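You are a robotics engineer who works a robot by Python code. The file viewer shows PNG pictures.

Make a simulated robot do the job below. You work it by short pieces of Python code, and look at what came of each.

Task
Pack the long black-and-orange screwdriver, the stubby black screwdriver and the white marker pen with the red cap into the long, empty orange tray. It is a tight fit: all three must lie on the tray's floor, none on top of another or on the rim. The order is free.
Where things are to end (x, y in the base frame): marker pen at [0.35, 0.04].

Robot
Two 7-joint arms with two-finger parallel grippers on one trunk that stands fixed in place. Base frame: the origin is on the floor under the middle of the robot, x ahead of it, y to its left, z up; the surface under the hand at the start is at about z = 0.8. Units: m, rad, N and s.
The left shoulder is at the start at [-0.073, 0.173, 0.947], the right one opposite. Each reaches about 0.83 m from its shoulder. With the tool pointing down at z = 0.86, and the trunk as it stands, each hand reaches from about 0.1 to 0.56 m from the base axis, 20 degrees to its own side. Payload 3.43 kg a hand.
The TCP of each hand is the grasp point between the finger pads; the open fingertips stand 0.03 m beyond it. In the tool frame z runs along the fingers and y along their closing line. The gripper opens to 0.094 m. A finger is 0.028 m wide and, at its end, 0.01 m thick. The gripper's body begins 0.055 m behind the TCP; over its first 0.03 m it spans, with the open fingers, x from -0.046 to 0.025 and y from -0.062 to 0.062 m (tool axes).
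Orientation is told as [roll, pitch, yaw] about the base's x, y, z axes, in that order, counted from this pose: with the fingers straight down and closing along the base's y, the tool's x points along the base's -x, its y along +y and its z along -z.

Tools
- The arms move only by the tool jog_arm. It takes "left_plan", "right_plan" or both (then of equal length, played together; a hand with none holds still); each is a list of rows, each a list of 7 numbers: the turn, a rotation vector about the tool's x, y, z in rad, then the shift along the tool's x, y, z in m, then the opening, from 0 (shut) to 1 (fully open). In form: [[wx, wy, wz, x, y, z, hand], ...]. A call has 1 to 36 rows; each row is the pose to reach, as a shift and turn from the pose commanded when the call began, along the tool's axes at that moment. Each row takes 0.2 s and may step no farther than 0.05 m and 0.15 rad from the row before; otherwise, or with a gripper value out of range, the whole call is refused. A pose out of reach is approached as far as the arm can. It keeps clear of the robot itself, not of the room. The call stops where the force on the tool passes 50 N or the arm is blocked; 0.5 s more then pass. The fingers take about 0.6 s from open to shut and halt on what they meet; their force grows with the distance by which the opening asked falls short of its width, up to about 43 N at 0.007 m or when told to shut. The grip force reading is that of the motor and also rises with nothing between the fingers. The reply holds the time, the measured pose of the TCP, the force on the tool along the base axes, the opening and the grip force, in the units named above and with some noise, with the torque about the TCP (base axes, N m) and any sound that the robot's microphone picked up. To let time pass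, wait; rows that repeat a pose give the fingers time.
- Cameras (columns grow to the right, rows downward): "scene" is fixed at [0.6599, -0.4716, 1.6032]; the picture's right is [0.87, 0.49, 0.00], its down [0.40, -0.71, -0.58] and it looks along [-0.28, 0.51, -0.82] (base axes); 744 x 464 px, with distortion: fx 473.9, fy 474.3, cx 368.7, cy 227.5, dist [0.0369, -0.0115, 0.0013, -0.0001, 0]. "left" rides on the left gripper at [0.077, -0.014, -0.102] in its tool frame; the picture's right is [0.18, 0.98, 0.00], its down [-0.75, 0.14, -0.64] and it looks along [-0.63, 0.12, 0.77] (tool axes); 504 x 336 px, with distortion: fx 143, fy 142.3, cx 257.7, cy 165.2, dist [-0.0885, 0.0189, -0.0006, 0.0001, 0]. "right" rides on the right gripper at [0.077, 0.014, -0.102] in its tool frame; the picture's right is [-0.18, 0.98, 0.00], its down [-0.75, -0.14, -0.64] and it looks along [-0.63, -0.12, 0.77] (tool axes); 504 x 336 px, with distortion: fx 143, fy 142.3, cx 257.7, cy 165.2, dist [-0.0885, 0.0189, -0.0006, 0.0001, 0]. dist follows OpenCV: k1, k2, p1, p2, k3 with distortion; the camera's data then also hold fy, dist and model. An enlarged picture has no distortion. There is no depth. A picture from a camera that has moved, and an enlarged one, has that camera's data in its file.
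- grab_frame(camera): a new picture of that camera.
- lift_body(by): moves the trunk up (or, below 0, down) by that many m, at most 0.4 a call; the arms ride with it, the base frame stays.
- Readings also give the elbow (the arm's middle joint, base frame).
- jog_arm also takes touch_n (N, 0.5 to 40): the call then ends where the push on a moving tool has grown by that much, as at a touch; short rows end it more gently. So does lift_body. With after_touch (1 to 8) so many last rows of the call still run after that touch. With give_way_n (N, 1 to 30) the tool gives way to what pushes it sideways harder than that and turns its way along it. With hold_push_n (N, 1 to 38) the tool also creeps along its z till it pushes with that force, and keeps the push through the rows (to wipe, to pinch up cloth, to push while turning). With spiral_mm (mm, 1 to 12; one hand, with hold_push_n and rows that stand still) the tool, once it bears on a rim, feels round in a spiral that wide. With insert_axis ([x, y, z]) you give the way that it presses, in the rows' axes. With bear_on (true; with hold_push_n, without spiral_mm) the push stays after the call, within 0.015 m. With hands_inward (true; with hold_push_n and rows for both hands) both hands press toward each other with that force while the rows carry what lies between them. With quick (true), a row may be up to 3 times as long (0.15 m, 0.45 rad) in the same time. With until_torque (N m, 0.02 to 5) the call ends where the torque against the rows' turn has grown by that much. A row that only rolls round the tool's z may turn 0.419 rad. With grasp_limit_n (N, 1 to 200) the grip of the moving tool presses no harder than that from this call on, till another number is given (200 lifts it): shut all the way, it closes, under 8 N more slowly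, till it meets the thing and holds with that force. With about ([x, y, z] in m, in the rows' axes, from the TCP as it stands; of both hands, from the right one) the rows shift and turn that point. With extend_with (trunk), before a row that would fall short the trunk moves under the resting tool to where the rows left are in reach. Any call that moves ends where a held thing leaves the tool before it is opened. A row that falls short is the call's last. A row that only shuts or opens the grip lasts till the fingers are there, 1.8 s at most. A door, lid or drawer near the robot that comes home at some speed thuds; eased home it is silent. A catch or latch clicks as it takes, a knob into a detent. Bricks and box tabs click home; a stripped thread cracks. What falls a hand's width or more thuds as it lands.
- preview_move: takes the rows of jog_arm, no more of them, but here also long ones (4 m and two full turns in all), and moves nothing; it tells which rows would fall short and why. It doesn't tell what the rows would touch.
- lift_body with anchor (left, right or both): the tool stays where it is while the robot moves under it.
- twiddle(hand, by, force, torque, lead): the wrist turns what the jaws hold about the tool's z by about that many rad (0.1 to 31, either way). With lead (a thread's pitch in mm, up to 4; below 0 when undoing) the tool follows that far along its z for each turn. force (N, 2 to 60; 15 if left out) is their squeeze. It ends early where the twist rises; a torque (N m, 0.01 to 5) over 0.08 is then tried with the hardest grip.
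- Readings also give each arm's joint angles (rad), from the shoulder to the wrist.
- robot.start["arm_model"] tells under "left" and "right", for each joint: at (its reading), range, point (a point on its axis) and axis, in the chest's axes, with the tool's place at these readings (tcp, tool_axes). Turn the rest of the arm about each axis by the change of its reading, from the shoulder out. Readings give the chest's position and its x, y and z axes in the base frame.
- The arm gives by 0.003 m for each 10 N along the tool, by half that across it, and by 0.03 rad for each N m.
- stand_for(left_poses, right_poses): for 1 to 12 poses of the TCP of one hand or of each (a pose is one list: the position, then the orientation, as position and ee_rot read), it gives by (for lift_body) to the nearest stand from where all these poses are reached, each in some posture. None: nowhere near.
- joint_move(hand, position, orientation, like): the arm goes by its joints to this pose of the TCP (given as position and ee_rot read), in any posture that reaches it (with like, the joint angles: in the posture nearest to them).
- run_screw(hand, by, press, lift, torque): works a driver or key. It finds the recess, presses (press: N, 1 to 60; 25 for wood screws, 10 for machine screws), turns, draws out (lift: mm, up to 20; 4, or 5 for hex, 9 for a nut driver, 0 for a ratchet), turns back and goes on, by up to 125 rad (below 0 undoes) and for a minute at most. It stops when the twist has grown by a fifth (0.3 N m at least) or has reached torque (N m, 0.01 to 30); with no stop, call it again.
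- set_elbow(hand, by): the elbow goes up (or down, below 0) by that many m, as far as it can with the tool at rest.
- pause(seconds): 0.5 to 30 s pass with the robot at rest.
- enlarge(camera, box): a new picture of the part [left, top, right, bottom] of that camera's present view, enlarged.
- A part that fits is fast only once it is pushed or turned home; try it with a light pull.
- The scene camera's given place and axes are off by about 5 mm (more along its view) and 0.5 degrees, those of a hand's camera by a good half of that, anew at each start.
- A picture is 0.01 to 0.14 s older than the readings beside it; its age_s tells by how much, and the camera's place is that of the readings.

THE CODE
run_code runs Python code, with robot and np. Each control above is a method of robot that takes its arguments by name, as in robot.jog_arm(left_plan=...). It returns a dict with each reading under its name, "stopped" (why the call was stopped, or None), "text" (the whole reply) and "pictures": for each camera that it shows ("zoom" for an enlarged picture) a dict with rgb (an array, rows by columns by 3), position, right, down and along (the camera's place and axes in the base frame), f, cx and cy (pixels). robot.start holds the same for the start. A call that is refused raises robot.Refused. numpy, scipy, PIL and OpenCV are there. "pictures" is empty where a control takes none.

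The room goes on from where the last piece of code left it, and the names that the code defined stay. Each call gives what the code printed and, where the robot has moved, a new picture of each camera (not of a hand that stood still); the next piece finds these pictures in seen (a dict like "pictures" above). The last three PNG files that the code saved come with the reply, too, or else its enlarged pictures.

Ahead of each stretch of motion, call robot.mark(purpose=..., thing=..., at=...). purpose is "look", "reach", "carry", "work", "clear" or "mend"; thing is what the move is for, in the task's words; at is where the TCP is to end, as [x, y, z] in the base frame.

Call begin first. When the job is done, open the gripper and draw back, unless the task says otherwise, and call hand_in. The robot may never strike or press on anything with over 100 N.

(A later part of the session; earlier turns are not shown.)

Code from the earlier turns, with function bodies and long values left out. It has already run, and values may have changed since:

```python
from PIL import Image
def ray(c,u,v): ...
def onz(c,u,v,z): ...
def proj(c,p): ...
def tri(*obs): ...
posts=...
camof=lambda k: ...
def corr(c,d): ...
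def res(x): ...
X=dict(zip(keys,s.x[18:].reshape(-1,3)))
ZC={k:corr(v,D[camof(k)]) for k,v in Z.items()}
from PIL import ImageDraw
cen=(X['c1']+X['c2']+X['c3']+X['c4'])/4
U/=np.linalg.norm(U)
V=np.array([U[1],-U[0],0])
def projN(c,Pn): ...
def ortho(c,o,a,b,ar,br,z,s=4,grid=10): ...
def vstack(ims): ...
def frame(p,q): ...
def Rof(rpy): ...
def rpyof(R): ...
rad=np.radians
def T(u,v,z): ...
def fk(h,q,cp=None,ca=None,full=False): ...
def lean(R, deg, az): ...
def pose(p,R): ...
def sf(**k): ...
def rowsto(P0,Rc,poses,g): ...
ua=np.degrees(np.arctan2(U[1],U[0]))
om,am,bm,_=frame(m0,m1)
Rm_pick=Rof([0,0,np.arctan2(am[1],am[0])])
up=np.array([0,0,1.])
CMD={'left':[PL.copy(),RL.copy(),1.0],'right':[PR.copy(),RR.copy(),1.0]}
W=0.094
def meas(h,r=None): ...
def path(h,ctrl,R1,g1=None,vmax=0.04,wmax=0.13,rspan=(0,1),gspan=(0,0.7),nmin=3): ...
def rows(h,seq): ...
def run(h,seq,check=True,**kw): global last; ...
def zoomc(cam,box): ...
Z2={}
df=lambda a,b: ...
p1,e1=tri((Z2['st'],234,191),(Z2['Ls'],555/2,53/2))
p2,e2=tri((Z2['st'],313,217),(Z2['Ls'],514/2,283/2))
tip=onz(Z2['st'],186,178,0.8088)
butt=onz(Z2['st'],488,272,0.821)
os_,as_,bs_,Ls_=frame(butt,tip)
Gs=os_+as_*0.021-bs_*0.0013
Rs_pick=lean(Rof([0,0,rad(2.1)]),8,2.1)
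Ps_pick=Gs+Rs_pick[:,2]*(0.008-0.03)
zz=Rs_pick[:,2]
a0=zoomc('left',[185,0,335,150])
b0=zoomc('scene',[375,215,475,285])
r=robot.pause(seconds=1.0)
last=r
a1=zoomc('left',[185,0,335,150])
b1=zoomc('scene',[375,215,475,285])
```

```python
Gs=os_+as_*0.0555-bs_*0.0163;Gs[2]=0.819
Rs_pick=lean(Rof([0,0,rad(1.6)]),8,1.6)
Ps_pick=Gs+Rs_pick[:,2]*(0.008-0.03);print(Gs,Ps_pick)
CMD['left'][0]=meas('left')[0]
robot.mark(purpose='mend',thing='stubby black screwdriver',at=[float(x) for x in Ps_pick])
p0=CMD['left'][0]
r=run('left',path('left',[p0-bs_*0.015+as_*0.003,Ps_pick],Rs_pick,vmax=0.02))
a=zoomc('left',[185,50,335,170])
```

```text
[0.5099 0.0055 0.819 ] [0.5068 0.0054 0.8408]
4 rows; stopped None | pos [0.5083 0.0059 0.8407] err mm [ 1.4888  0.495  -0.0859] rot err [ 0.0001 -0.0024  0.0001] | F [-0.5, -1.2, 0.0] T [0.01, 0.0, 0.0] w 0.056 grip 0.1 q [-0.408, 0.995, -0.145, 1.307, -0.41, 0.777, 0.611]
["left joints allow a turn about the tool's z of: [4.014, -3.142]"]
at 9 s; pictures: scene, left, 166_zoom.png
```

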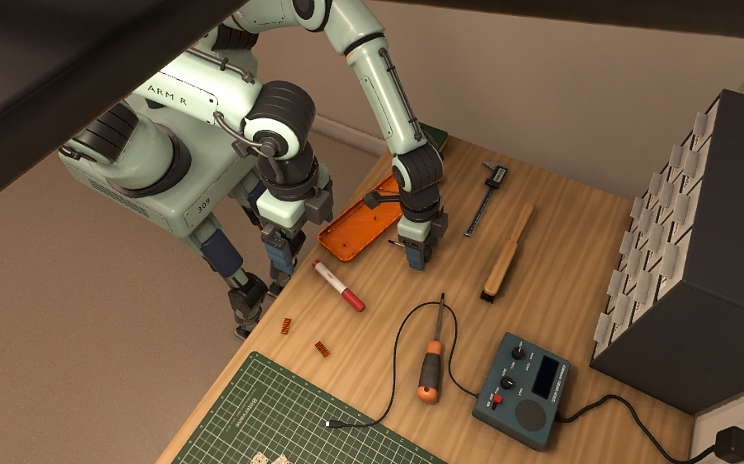

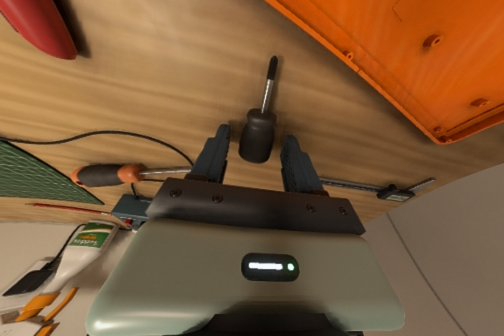

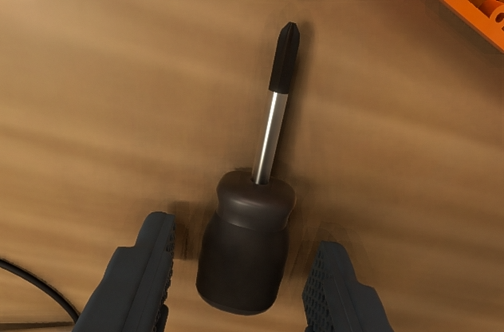

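```python
CMD['left'][0]=meas('left')[0]
robot.mark(purpose='reach',thing='stubby black screwdriver',at=[float(x) for x in CMD['left'][0]])
r=run('left',[(CMD['left'][0],CMD['left'][1],0.0)],check=False,grasp_limit_n=25)
a=zoomc('left',[185,40,335,170]);b=zoomc('scene',[365,215,465,285])
Pt,Rt=meas('left')
tp,e=tri((a,0,0),(b,0,0)) if False else (None,None)
```

```text
1 rows; stopped None | pos [0.5083 0.0058 0.8409] err mm [ 0.  -0.1  0.2] rot err [ 0.0001 -0.0024  0.0001] | F [-0.7, -0.7, 2.2] T [0.0, 0.02, 0.02] w 0.0348 grip 23.9 q [-0.408, 0.995, -0.145, 1.307, -0.41, 0.777, 0.611]
["left joints allow a turn about the tool's z of: [4.014, -3.142]"]
at 10 s; pictures: scene, left, 169_zoom.png, 170_zoom.png
```

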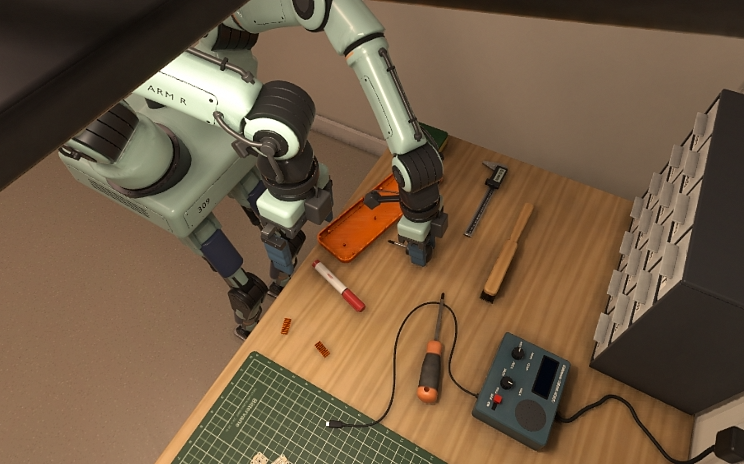

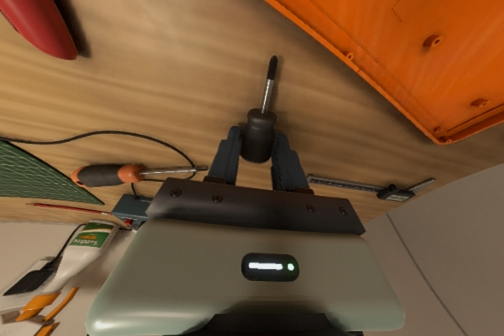

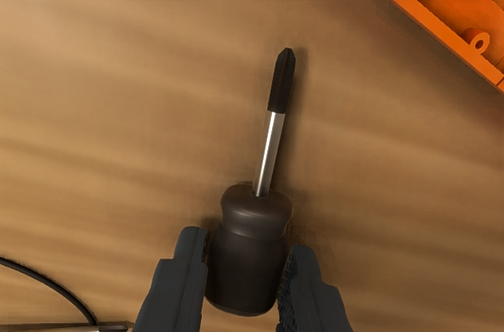

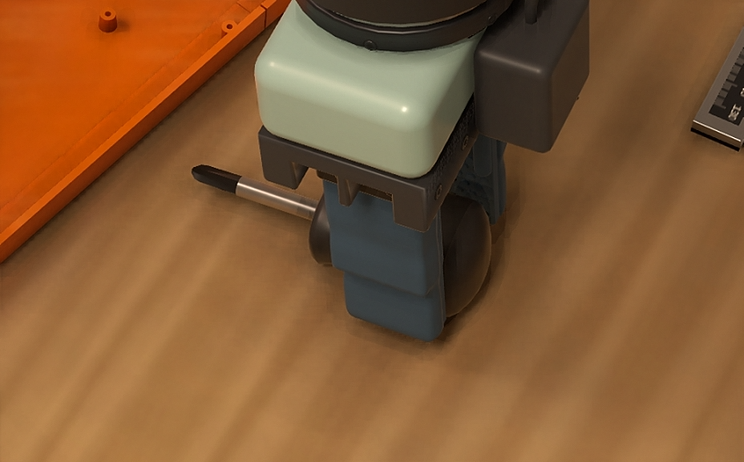

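```python
tp,e=tri((a,288,47),(b,192,171));print(tp,e,'in tool',Rt.T@(tp-Pt))
bd,e=tri((a,277,112),(b,238,183));print(bd,e,'in tool',Rt.T@(bd-Pt))
c=zoomc('left',[320,10,504,150])
for k in('m2','C','D','f4','c4'): print(k,proj(c,X[k]))
im=Image.fromarray(c['rgb']).resize((1008,664),Image.BICUBIC);d=ImageDraw.Draw(im)
for k in posts:
    x,y=(proj(c,X[k])+0.5)*2;d.line([(x-5,y),(x+5,y)],fill='cyan');d.line([(x,y-5),(x,y+5)],fill='cyan')
im.save('a.png')
vstack([ortho(seen['left'],cen,U,V,(-165,165),(-55,55),0.8155)]).save('b.png')
```

```text
[0.4352 0.0023 0.8103] [0.0, 0.0] in tool [ 0.0768 -0.0015  0.0199]
[0.4504 0.0032 0.8138] [0.0002, 0.0002] in tool [ 0.0612 -0.001   0.0186]
m2 [119.8888 109.3482]
C [326.0135  69.836 ]
D [433.3394 218.7758]
f4 [338.5885 283.4525]
c4 [363.3609 309.7758]
at 10 s; pictures: a.png, b.png
```

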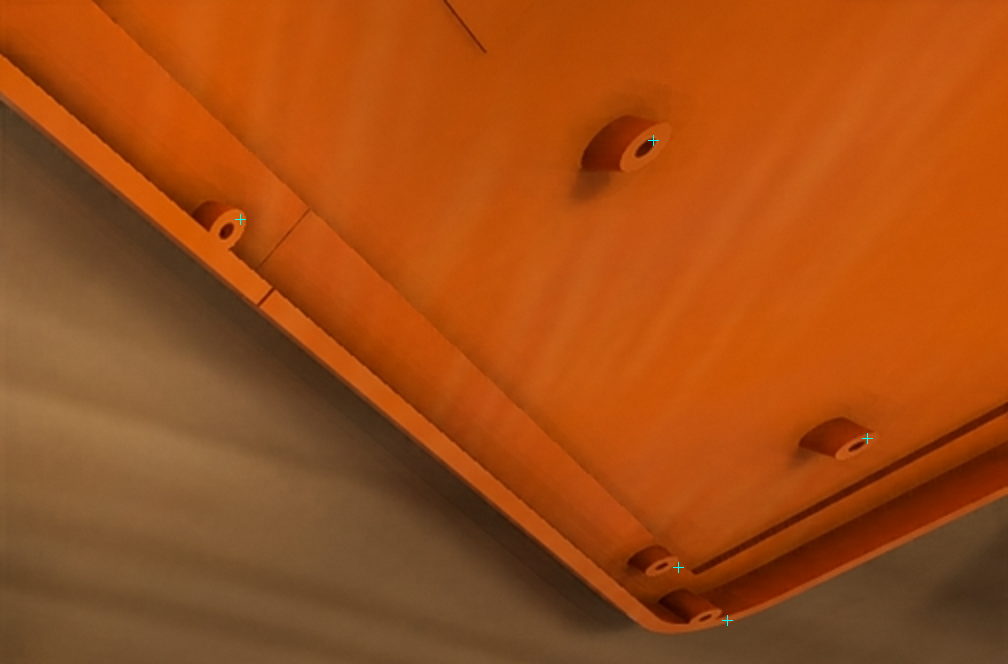

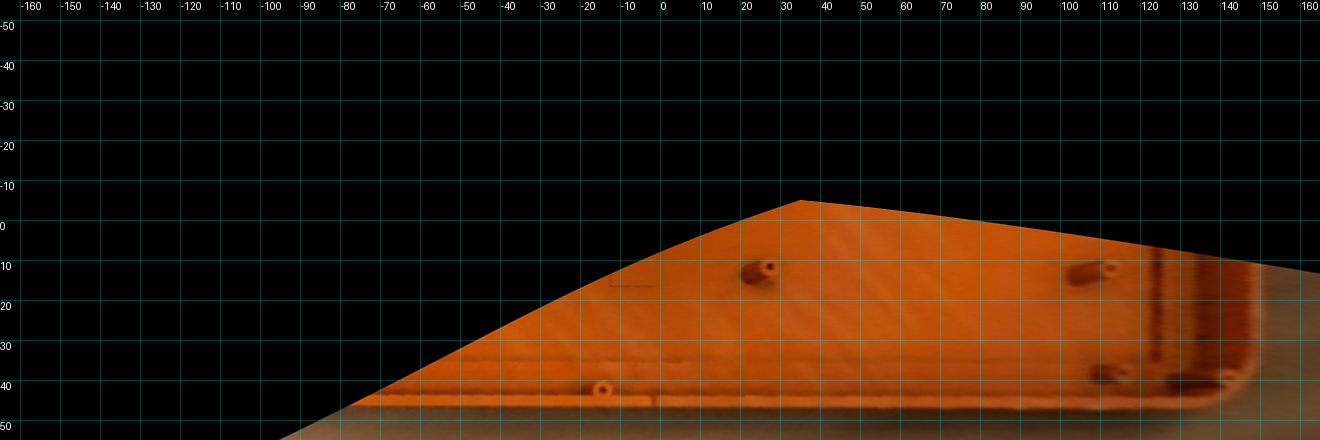

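```python
Rs_pl=lean(Rof([0,0,rad(ua+0.5)]),8.1,ua+0.5)
Ps_pl=T(96.5,-3,0.8225)+Rs_pl[:,2]*(-0.022);print(Ps_pl)
robot.mark(purpose='carry',thing='stubby black screwdriver',at=[float(x) for x in Ps_pl])
p0=CMD['left'][0];hov=Ps_pl+up*0.022
r=run('left',path('left',[p0+up*0.09,hov+up*0.07,hov],Rs_pl,vmax=0.035,rspan=(0.08,0.88)))
a=zoomc('left',[130,0,400,175]);b=zoomc('scene',[345,140,465,235])
vstack([ortho(seen['left'],cen,U,V,(-165,165),(-55,55),z) for z in(0.8095,0.8165)]).save('c.png')
Image.fromarray(a['rgb']).resize((1008,664),Image.BICUBIC).save('a.png');Image.fromarray(b['rgb']).save('b.png')
```

```text
[0.4056 0.1665 0.8443]
14 rows; stopped None | pos [0.4069 0.1657 0.8658] err mm [ 1.2502 -0.7851 -0.4805] rot err [0.0052 0.0018 0.0018] | F [-0.5, -0.2, -0.1] T [0.02, 0.01, 0.03] w 0.0352 grip 23.6 q [-0.567, 0.686, -0.592, 1.847, -0.237, 0.634, 1.602]
["left joints allow a turn about the tool's z of: [5.236, -2.443]"]
at 13 s; pictures: scene, left, c.png, a.png, b.png
```

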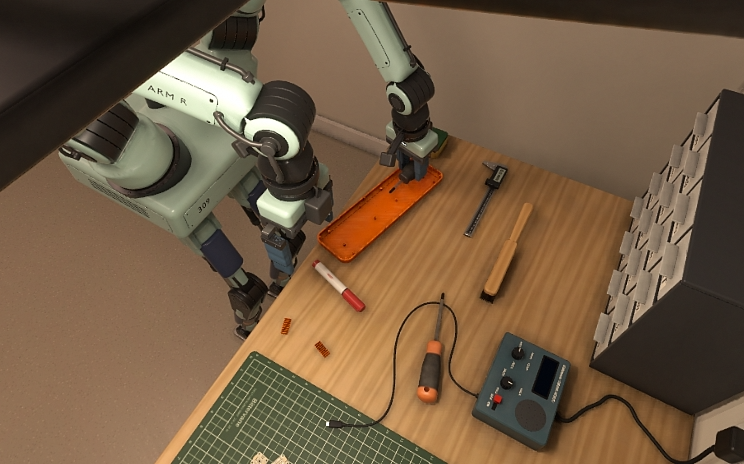

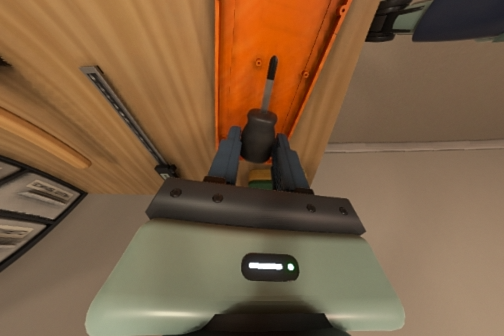

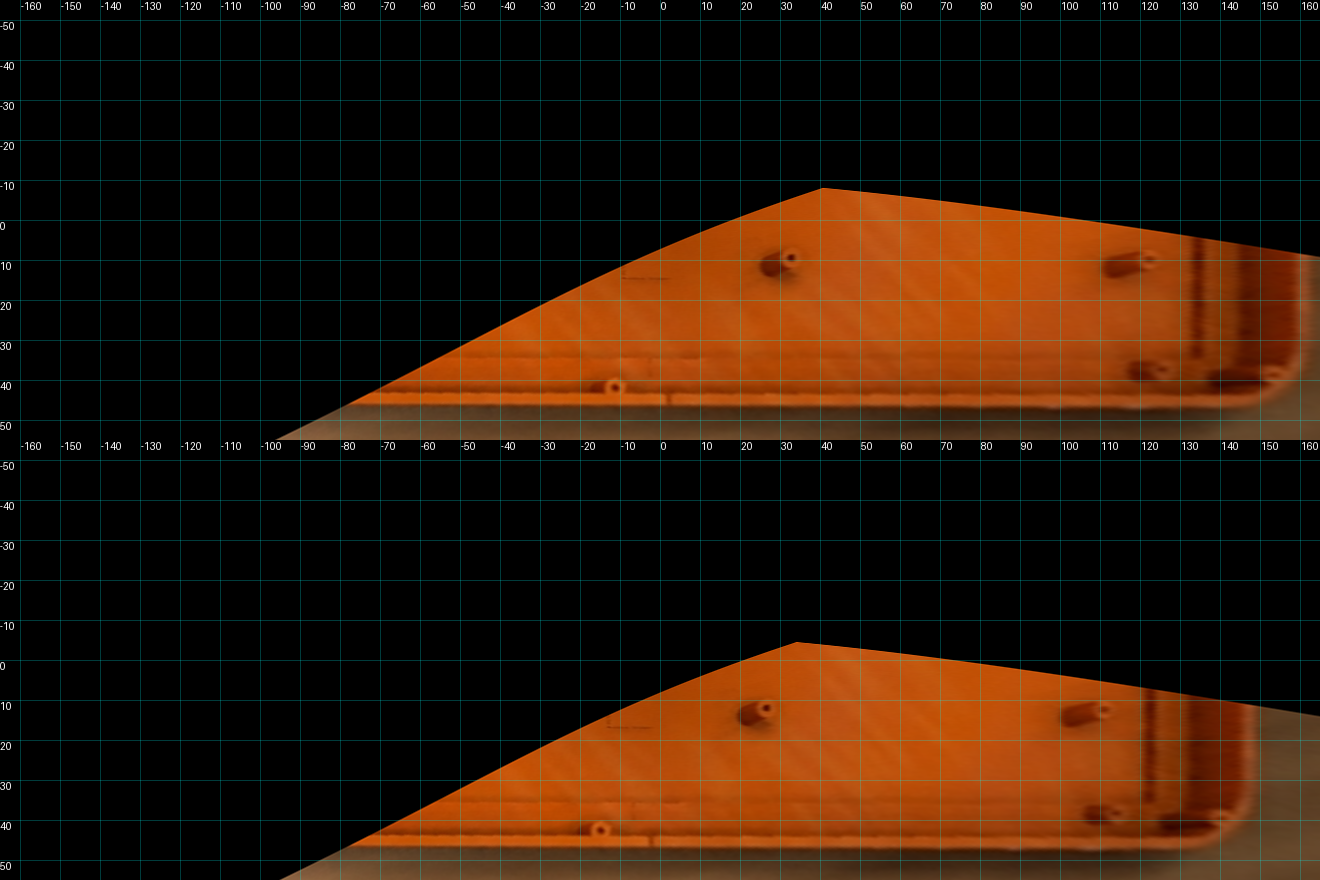

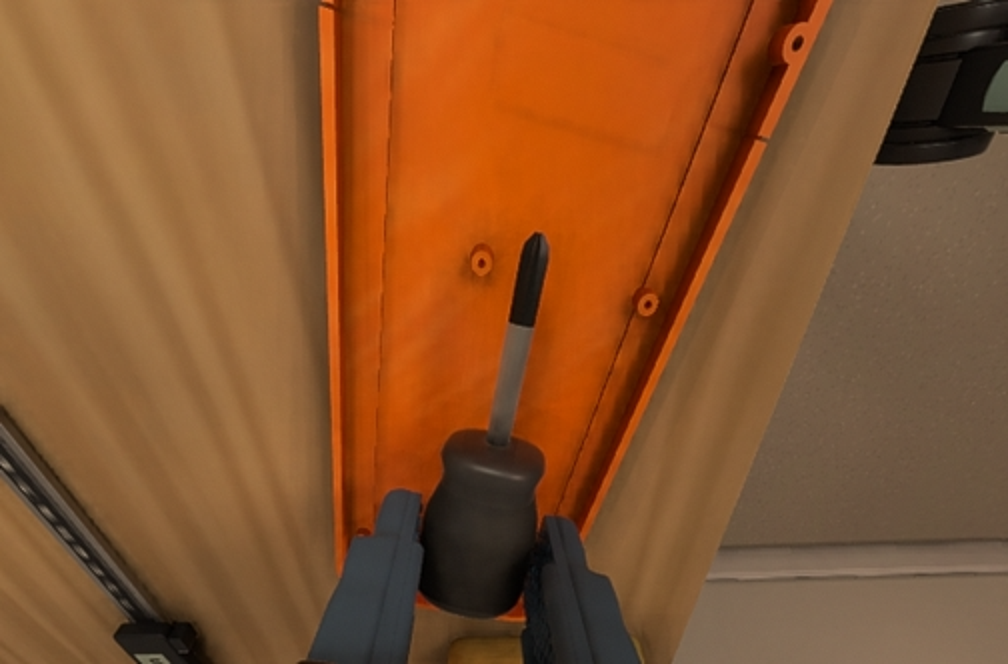

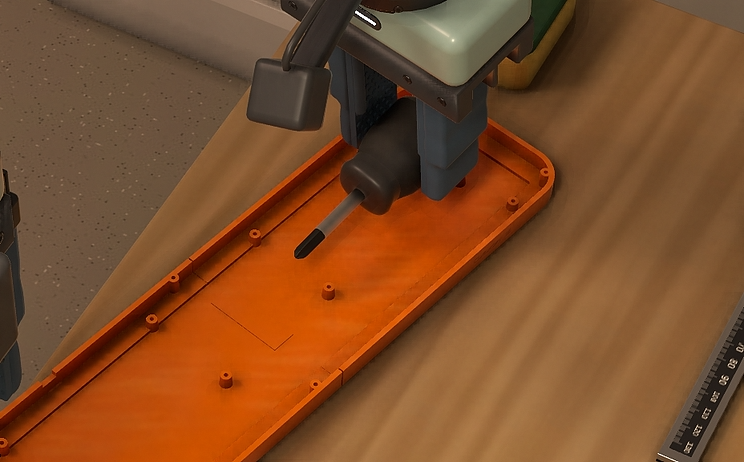

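```python
uv=lambda p:np.round([(p-cen)@U*1000,(p-cen)@V*1000,p[2]*1000],1)
print('C',uv(onz(a,240.3,131,0.8093)),'e3',uv(onz(a,323.3,151.8,0.8115)),'m1',uv(onz(a,398.3,21.3,0.8155)))
print(uv(tri((a,240.3,131),(c,322,74),(ZC['tray'],425,197))[0]))
Pt,Rt=meas('left')
tp,e=tri((a,269.5,116),(b,295,257));print(uv(tp),e,Rt.T@(tp-Pt),uv(Pt+0.022*Rt[:,2]))
```

```text
C [ 32.8  10.7 809.3] e3 [ 32.6 -32.7 811.5] m1 [-12.2 -39.9 815.5]
[ 31.7  10.1 811.4]
[ 19.8   0.3 837. ] [0.0011, 0.0011] [ 0.0766 -0.0012  0.0179] [ 96.2  -1.7 844. ]
at 13 s; pictures: none, as the robot has not moved
```

```python
p0,R_,g=CMD['left']
seq=[(p0-up*d,R_,0.0) for d in(0.005,0.010,0.014,0.017,0.019,0.0205,0.022,0.0235,0.025,0.0265)]
r=run('left',seq,touch_n=2.5)
a=zoomc('left',[130,0,400,175]);b=zoomc('scene',[345,140,465,235])
print(uv(meas('left')[0]))
```

```text
10 rows; stopped stopped in row 10 (left hand): the force on the tool changed by as much as was asked; the commanded pose now lies on the row's line, as far along as the tool got | pos [0.4057 0.1683 0.8451] err mm [0.0502 1.8149 5.3195] rot err [-0.0018 -0.0016  0.0001] | F [-0.5, -0.1, 0.7] T [0.0, -0.03, 0.02] w 0.0352 grip 24.0 q [-0.536, 0.726, -0.579, 1.855, -0.225, 0.574, 1.595]
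["left joints allow a turn about the tool's z of: [5.236, -2.443]", "stopped in row 10 (left hand): the force on the tool changed by as much as was asked; the commanded pose now lies on the row's line, as far along as the tool got"]
[ 95.2  -3.4 845.1]
at 16 s; pictures: scene, left, 180_zoom.png, 181_zoom.png
```

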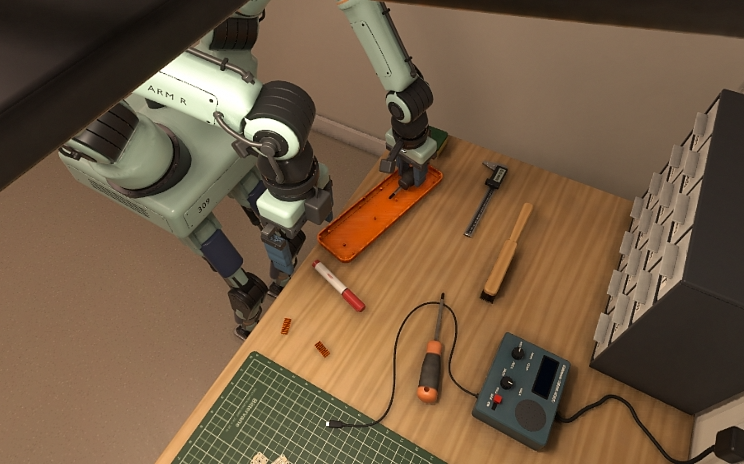

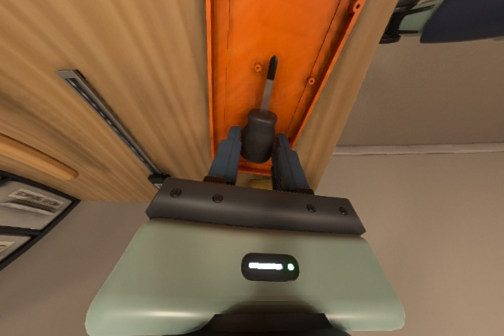

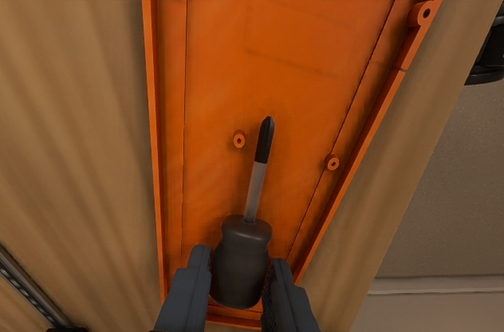

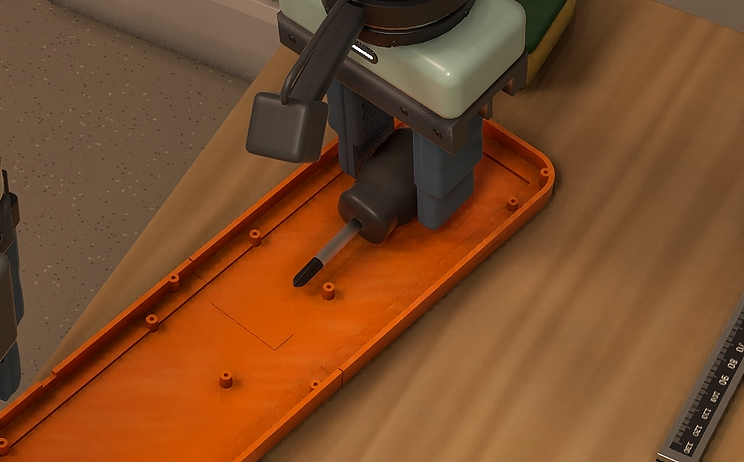

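```python
p0,R_,g=CMD['left']
park=np.array([0.385,0.265,1.0])
robot.mark(purpose='clear',thing='stubby black screwdriver',at=[float(x) for x in park])
g1=0.043/W
r=run('left',[(p0,R_,g1)],check=False)
r=run('left',path('left',[p0+up*0.07,p0+up*0.12,park],R_,g1=0.7,vmax=0.04,gspan=(0.45,1)))
b=zoomc('scene',[345,140,465,235])
mk=zoomc('scene',[290,230,410,330])
Image.fromarray(b['rgb']).save('a.png')
vstack([ortho(b,cen,U,V,(-60,165),(-55,55),0.82),ortho(mk,om,am,bm,(-15,145),(-20,20),0.81,s=5)]).save('b.png')
```

```text
1 rows; stopped None | pos [0.4057 0.1683 0.8451] err mm [0. 0. 0.] rot err [0.0005 0.0019 0.0003] | F [0.9, 0.3, 0.5] T [0.01, -0.01, -0.01] w 0.043 grip 0.0 q [-0.536, 0.726, -0.579, 1.855, -0.225, 0.574, 1.595]
["left joints allow a turn about the tool's z of: [5.236, -2.443]"]
8 rows; stopped None | pos [0.3878 0.2629 0.9997] err mm [ 2.8 -2.1 -0.3] rot err [ 0.0019  0.0036 -0.0034] | F [0.4, -0.1, -0.9] T [0.0, 0.0, -0.02] w 0.0661 grip 0.2 q [-0.593, 0.314, -0.705, 1.806, -0.337, 0.956, 1.415]
["left joints allow a turn about the tool's z of: [4.538, -2.793]"]
at 18 s; pictures: scene, left, a.png, b.png
```

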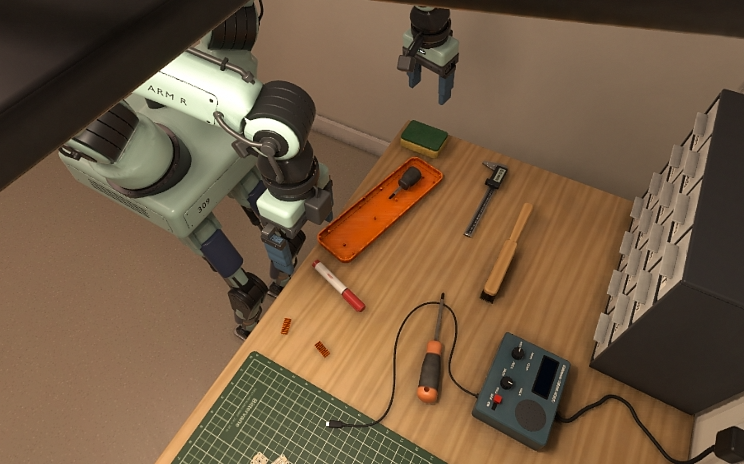

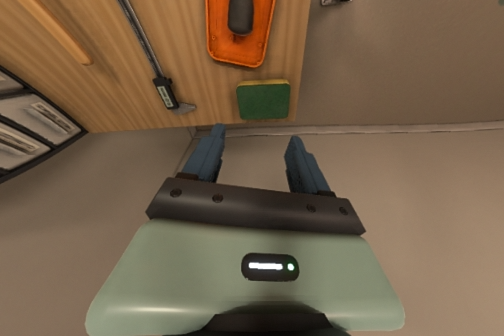

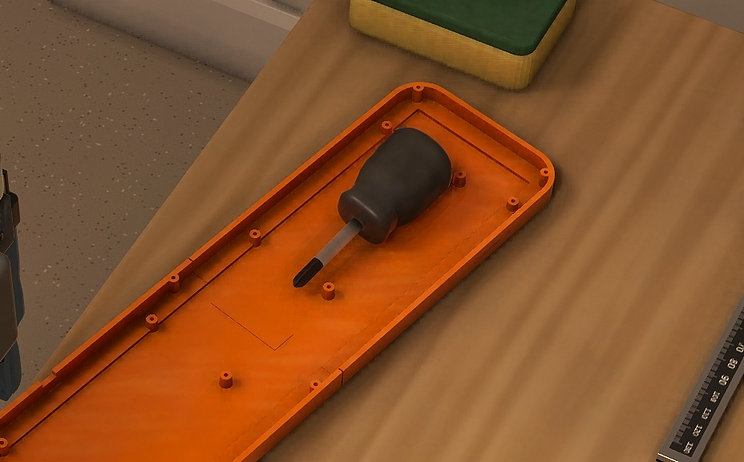

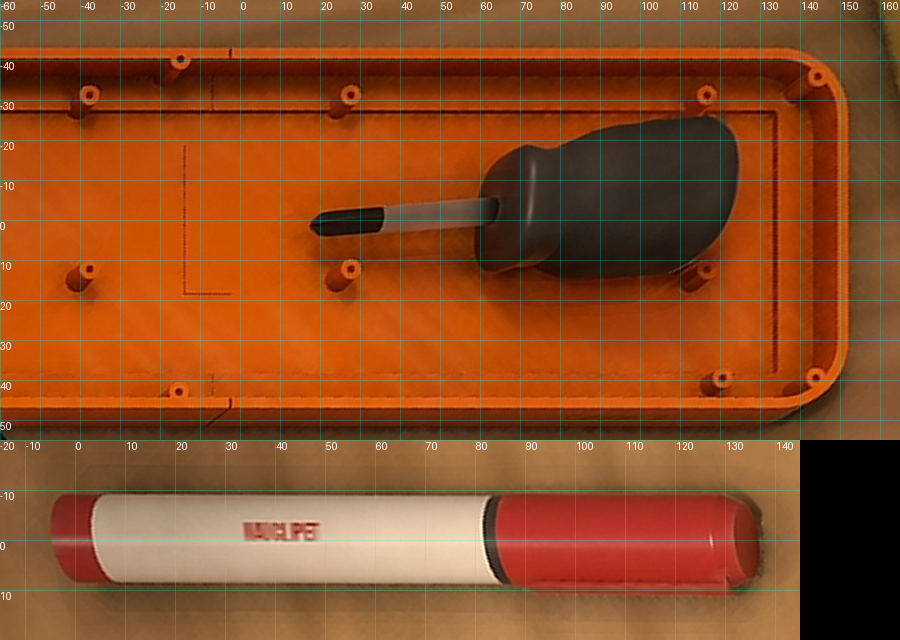

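```python
CMD['right']=[*meas('right'),1.0]
Gm=om+am*0.056-bm*0.0003;Gm[2]=0.81
Pm_pick=Gm+Rm_pick[:,2]*(0.0045-0.03)
robot.mark(purpose='reach',thing='white marker pen with the red cap',at=[float(x) for x in Pm_pick])
pre=Pm_pick+up*0.035
r=run('right',path('right',[pre+up*0.07,pre],Rm_pick,0.038/W))
a=zoomc('right',[150,0,400,170]);mk=zoomc('scene',[290,230,410,330])
vstack([ortho(c_,om,am,bm,(-15,145),(-30,30),0.81,s=7) for c_ in(mk,r['pictures']['right'],a)]).save('a.png')
Image.fromarray(a['rgb']).resize((1008,664),Image.BICUBIC).save('b.png')
```

```text
7 rows; stopped None | pos [ 0.3872 -0.1263  0.8711] err mm [-2.5053  1.5374  0.6   ] rot err [0.0015 0.0016 0.0048] | F [0.0, -0.4, 0.4] T [-0.03, -0.02, -0.01] w 0.038 grip 0.1 q [-0.185, 0.576, -0.038, 1.892, -0.532, 0.712, 0.85]
["right joints allow a turn about the tool's z of: [3.491, -4.363]"]
Traceback (most recent call last):
  File "code27", line 9, in <module>
    vstack([ortho(c_,om,am,bm,(-15,145),(-30,30),0.81,s=7) for c_ in(mk,r['pictures']['right'],a)]).save('a.png')
                                                                        ~~~~~~~~~~~~~^^^^^^^^^
KeyError: 'right'
at 20 s; pictures: scene, right, 191_zoom.png, 192_zoom.png
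```

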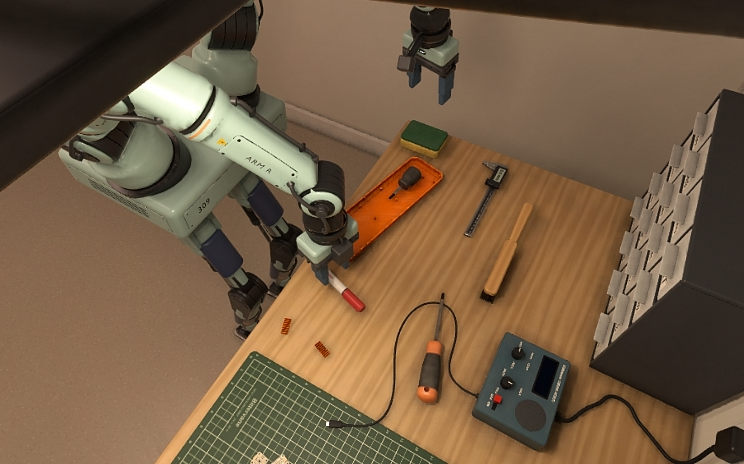

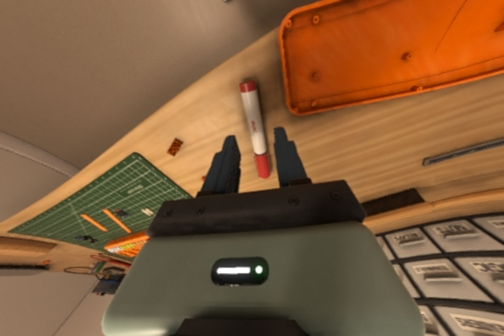

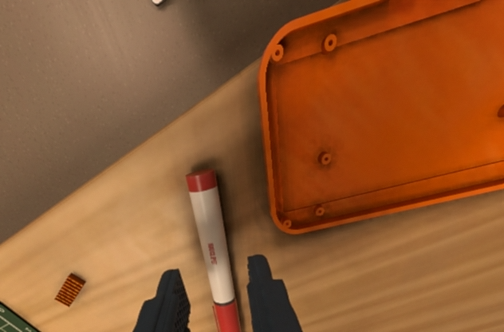

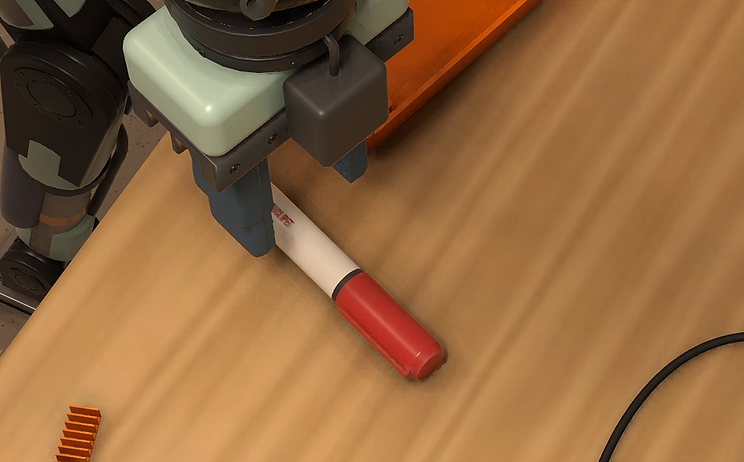

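```python
a2=zoomc('right',[205,65,305,190]);a3=zoomc('right',[270,0,440,125])
vstack([ortho(c_,om,am,bm,(-15,145),(-25,25),0.81,s=7) for c_ in(mk,a2)]+[ortho(seen['right'],cen,U,V,(-165,115),(-55,55),0.8095)]).save('a.png')
Image.fromarray(a3['rgb']).resize((1008,664),Image.BICUBIC).save('b.png')
print((a2['position']-om)@am,(a2['position']-om)@bm,a2['position'])
for k,px in dict(A=(325,158.5),e1=(331,42),c1=(278,52),f1=(319.5,211),c2=(287,223.5)).items():
    print(k,uv(onz(a,*px,X[k][2])),uv(X[k]),uv(tri((a,*px),(ZC['tray'],*posts[k][0]),(ZC['Lt'],*posts[k][1]))[0]))
print(tri((a,212.5,253),(ZC['mark'],280,213),(ZC['Lm'],283,139)))
```

```text
-0.023862926260684644 -0.01446894599171929 [ 0.3177 -0.0905  0.9726]
A [-125.     8.   808.7] [-122.8    8.1  808.7] [-123.6    8.1  807.8]
e1 [-124.9  -36.   811.7] [-123.1  -35.4  811.7] [-123.6  -35.8  811.1]
c1 [-148.2  -38.   815.7] [-146.8  -37.4  815.7] [-147.3  -37.6  815.4]
f1 [-127.9   35.   810.6] [-126.    35.8  810.6] [-126.6   35.6  809.6]
c2 [-148.9   35.9  816.2] [-146.8   37.4  816.2] [-147.5   37.1  815.3]
(array([ 0.3788, -0.1263,  0.8184]), [0.0013, 0.001, 0.0005])
at 20 s; pictures: a.png, b.png
```

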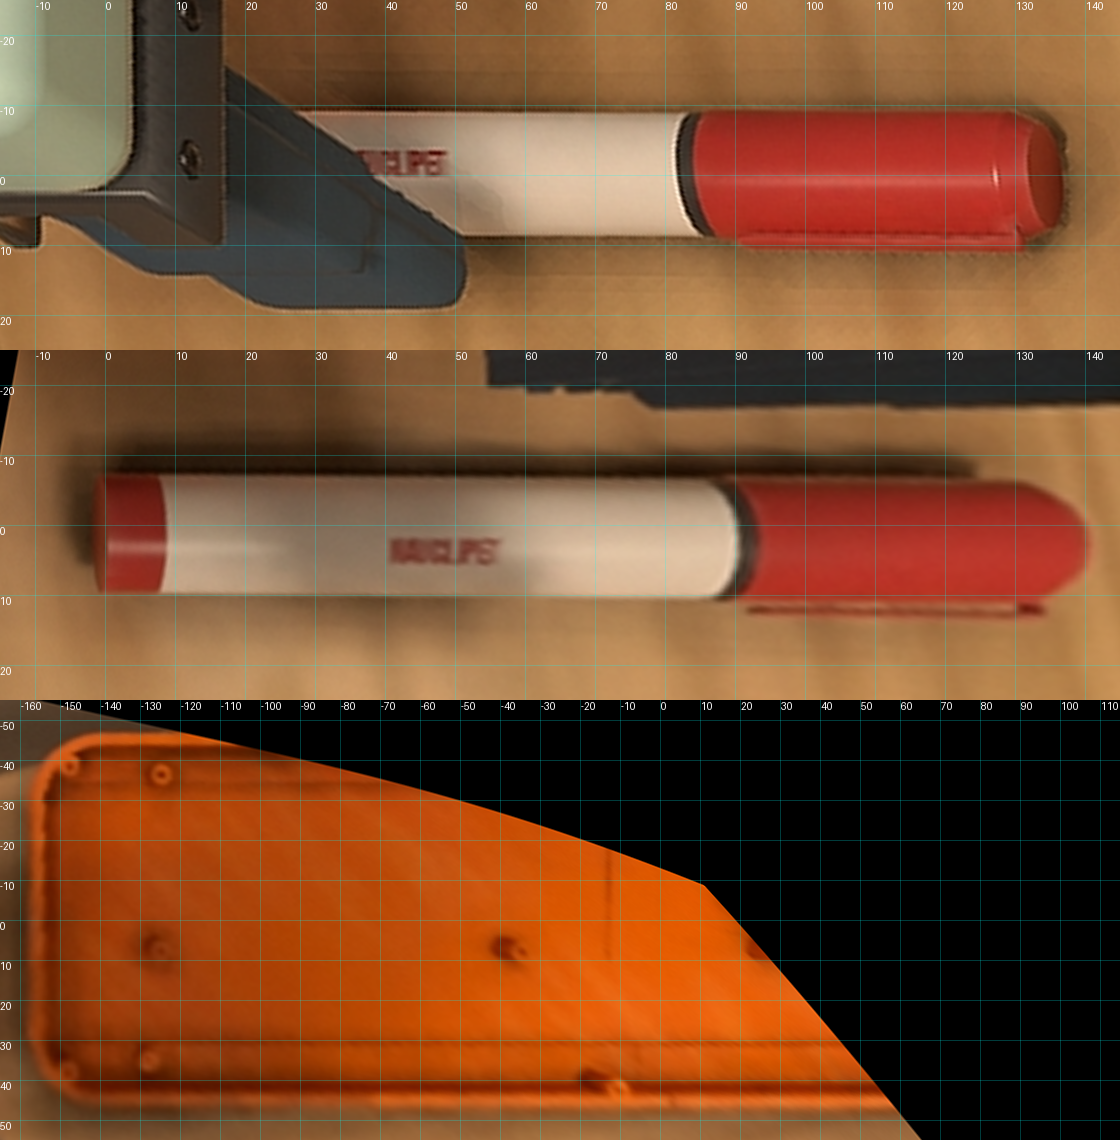

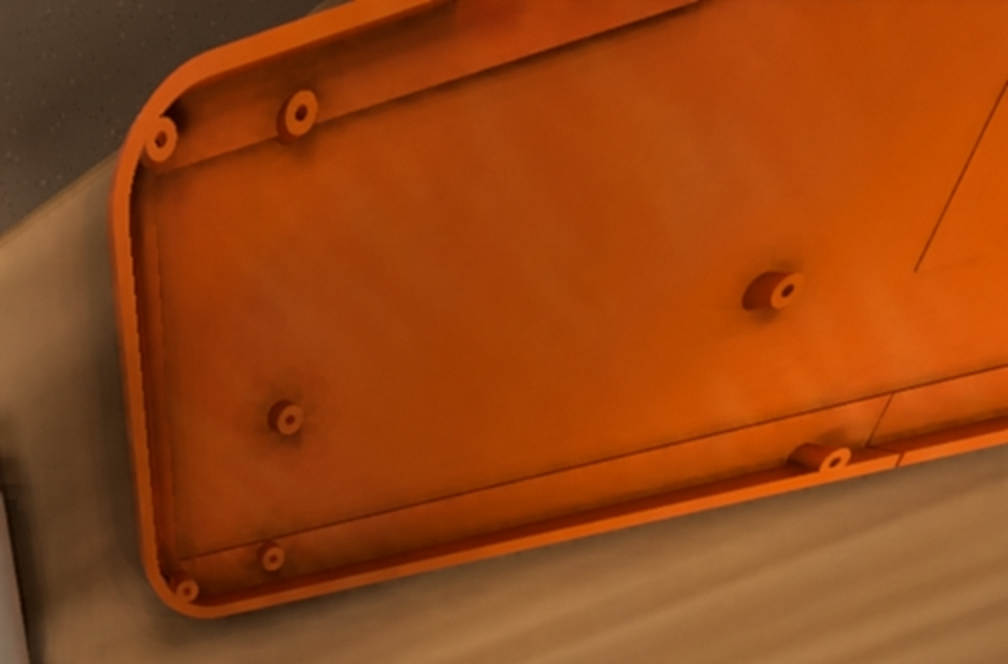

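```python
CMD['right'][0]=0.5*(CMD['right'][0]+meas('right')[0])
Gm=om+am*0.056+bm*0.0012;Gm[2]=0.81
Rm_pick=Rof([0,0,np.arctan2(am[1],am[0])-rad(0.4)])
Pm_pick=Gm+Rm_pick[:,2]*(0.0045-0.03);print(Pm_pick)
robot.mark(purpose='reach',thing='white marker pen with the red cap',at=[float(x) for x in Pm_pick])
r=run('right',path('right',[Pm_pick+up*0.02,Pm_pick],Rm_pick,vmax=0.02))
a0=zoomc('right',[190,40,330,190])
p,_=meas('right')
if np.linalg.norm(p-Pm_pick)<0.003:
    r=run('right',[(CMD['right'][0],CMD['right'][1],0.0)],check=False,grasp_limit_n=20)
a1=zoomc('right',[190,40,330,190]);mk=zoomc('scene',[290,230,410,330])
```

```text
[ 0.3893 -0.1293  0.8355]
4 rows; stopped None | pos [ 0.3904 -0.1293  0.8356] err mm [ 1.142  -0.0308  0.1   ] rot err [ 0.001  -0.0003 -0.0002] | F [0.0, 0.6, -0.2] T [0.02, 0.01, -0.02] w 0.038 grip 0.2 q [-0.175, 0.654, -0.07, 1.89, -0.557, 0.627, 0.871]
["right joints allow a turn about the tool's z of: [3.491, -4.363]"]
1 rows; stopped None | pos [ 0.3903 -0.1294  0.8353] err mm [ 1.042  -0.1308 -0.2   ] rot err [ 0.001  -0.0003 -0.0002] | F [-0.2, -0.1, 0.2] T [0.01, 0.0, -0.02] w 0.0159 grip 16.9 q [-0.175, 0.654, -0.07, 1.89, -0.557, 0.625, 0.871]
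["right joints allow a turn about the tool's z of: [3.491, -4.363]"]
at 23 s; pictures: scene, right, 198_zoom.png, 200_zoom.png, 201_zoom.png
```

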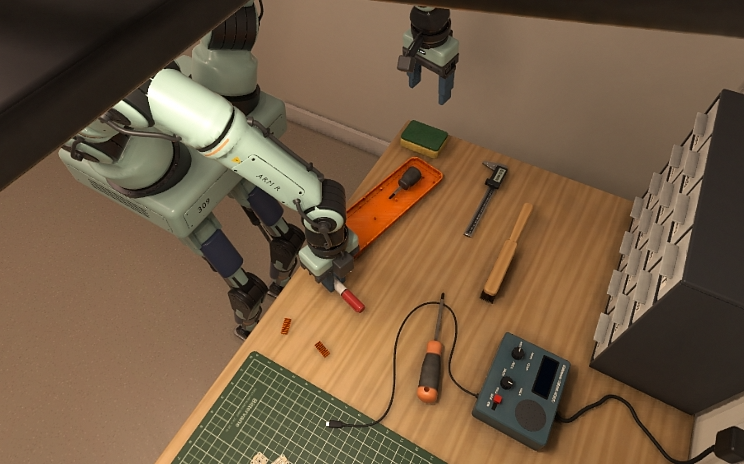

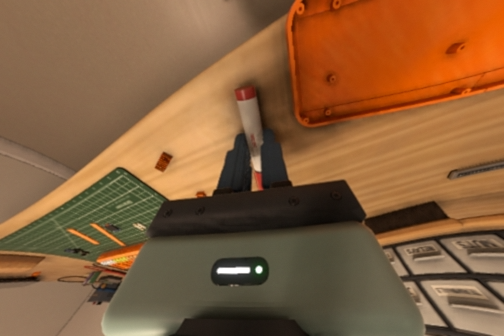

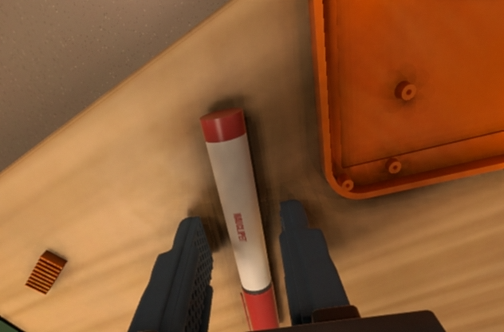

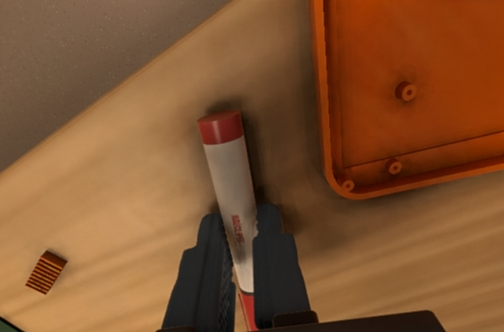

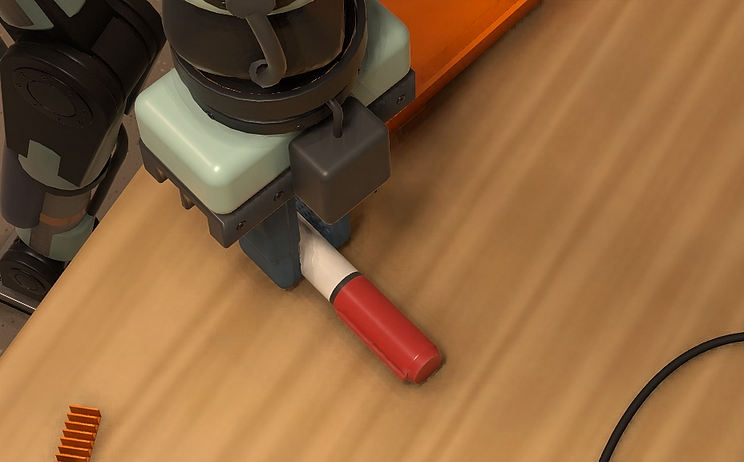

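```python
CMD['right'][0]=0.5*(CMD['right'][0]+meas('right')[0])
Rm_pl=Rof([0,0,rad(ua)]);Pm_pl=T(-56,-19.8,0.8353+0.0042);print(Pm_pl)
robot.mark(purpose='carry',thing='white marker pen with the red cap',at=[float(x) for x in Pm_pl])
p0=CMD['right'][0];hov=Pm_pl+up*0.022
r=run('right',path('right',[p0+up*0.085,hov+up*0.05,hov],Rm_pl,vmax=0.035,rspan=(0.12,0.92)))
a=zoomc('right',[130,0,400,175]);b=zoomc('scene',[305,150,445,275])
g=robot.grab_frame(camera='right')['pictures']['right']
vstack([ortho(g,cen,U,V,(-165,165),(-55,55),z) for z in(0.8095,0.8165)]).save('c.png')
Image.fromarray(a['rgb']).resize((1008,664),Image.BICUBIC).save('a.png');Image.fromarray(b['rgb']).save('b.png')
print(uv(meas('right')[0]))
```

```text
[0.3521 0.026  0.8395]
16 rows; stopped None | pos [0.3536 0.0257 0.8623] err mm [ 1.4832 -0.2937  0.8   ] rot err [-0.0041  0.      0.0011] | F [0.0, 0.8, 0.5] T [0.03, -0.01, 0.03] w 0.0159 grip 17.0 q [-0.251, 0.773, 0.318, 1.848, -0.82, 0.833, -0.188]
["right joints allow a turn about the tool's z of: [4.712, -2.967]"]
[-55.9 -18.3 862.3]
at 27 s; pictures: scene, right, c.png, a.png, b.png
```

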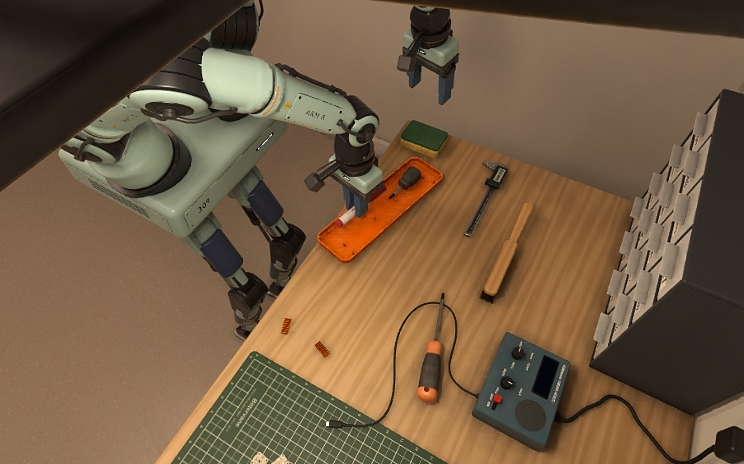

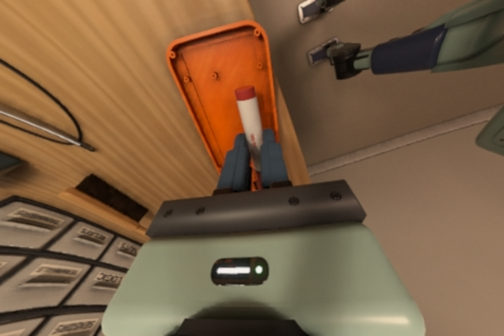

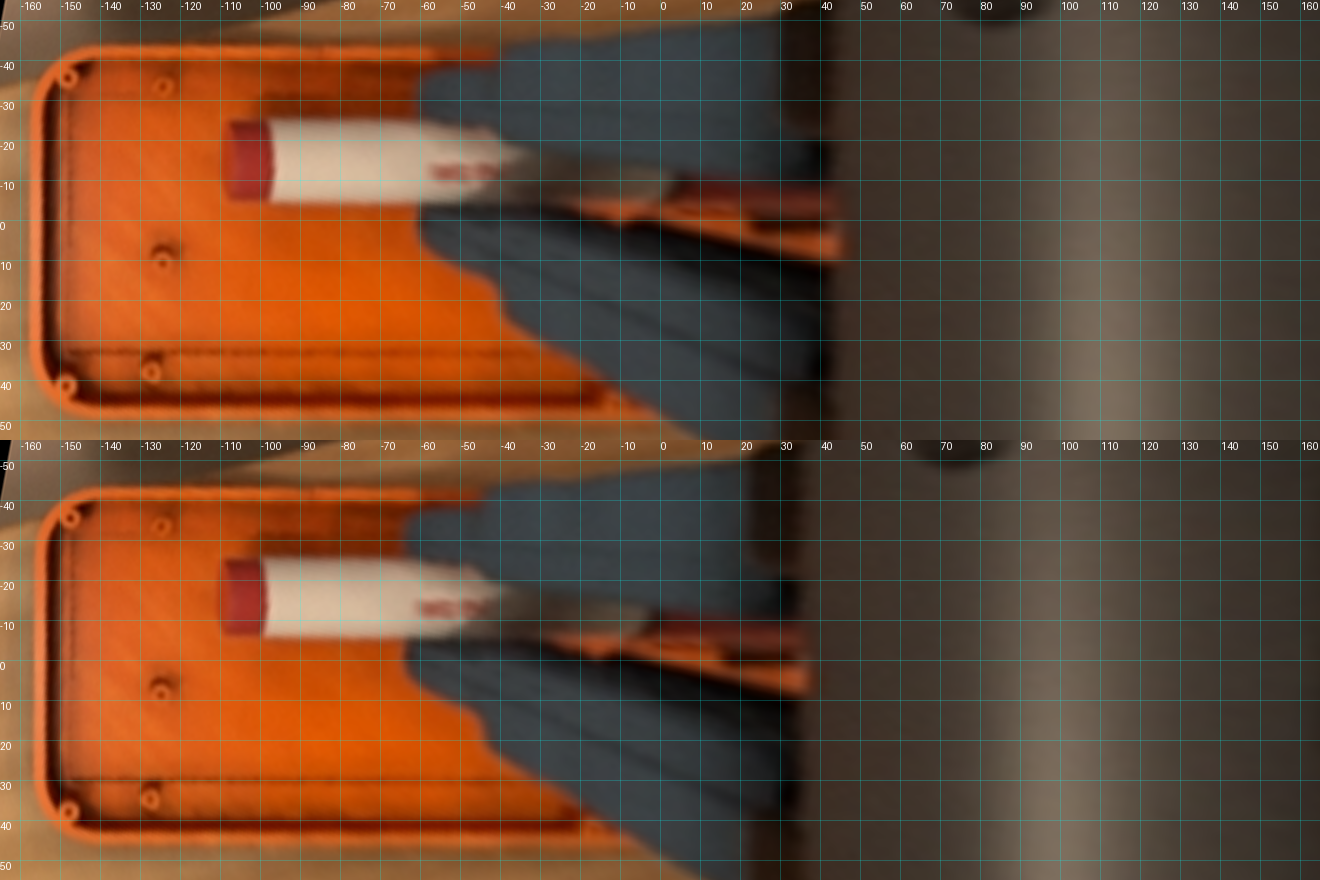

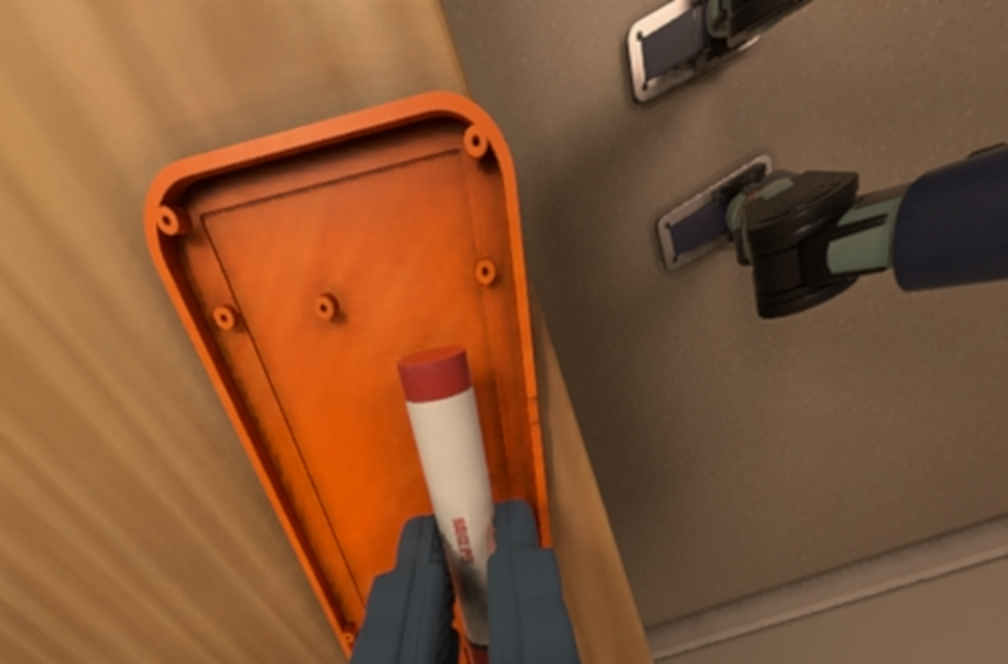

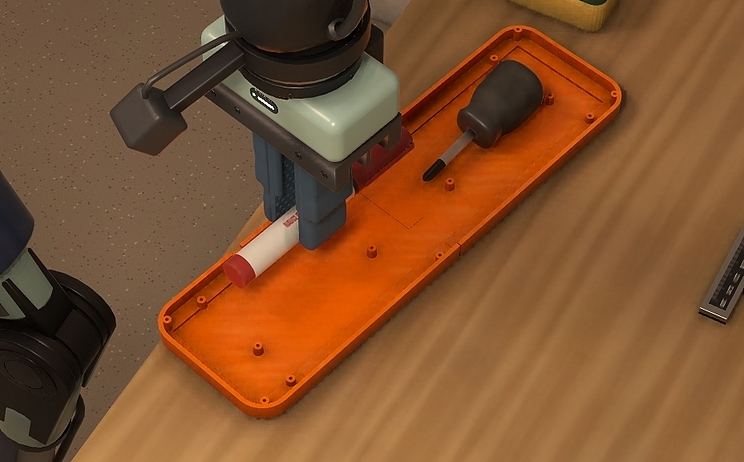

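```python
p0,R_,g=CMD['right']
seq=[(p0-up*d+V*0.0006,R_,0.0) for d in(0.005,0.010,0.014,0.017,0.019,0.0205,0.022,0.0235,0.025,0.0265)]
r=run('right',seq,touch_n=2.5)
a=zoomc('right',[130,0,400,175]);b=zoomc('scene',[305,150,445,275])
print(uv(meas('right')[0]))
```

```text
10 rows; stopped stopped in row 9 (right hand): the force on the tool changed by as much as was asked; the commanded pose now lies on the row's line, as far along as the tool got | pos [0.3524 0.0248 0.8401] err mm [-0.2979 -1.0442  5.1   ] rot err [-0.0024 -0.0014  0.0001] | F [-0.1, 1.0, 1.6] T [0.04, -0.05, -0.02] w 0.0158 grip 16.7 q [-0.255, 0.817, 0.286, 1.852, -0.855, 0.784, -0.166]
["right joints allow a turn about the tool's z of: [4.712, -2.967]", "stopped in row 9 (right hand): the force on the tool changed by as much as was asked; the commanded pose now lies on the row's line, as far along as the tool got"]
[-57.1 -19.2 840.1]
at 29 s; pictures: scene, right, 211_zoom.png, 212_zoom.png
```

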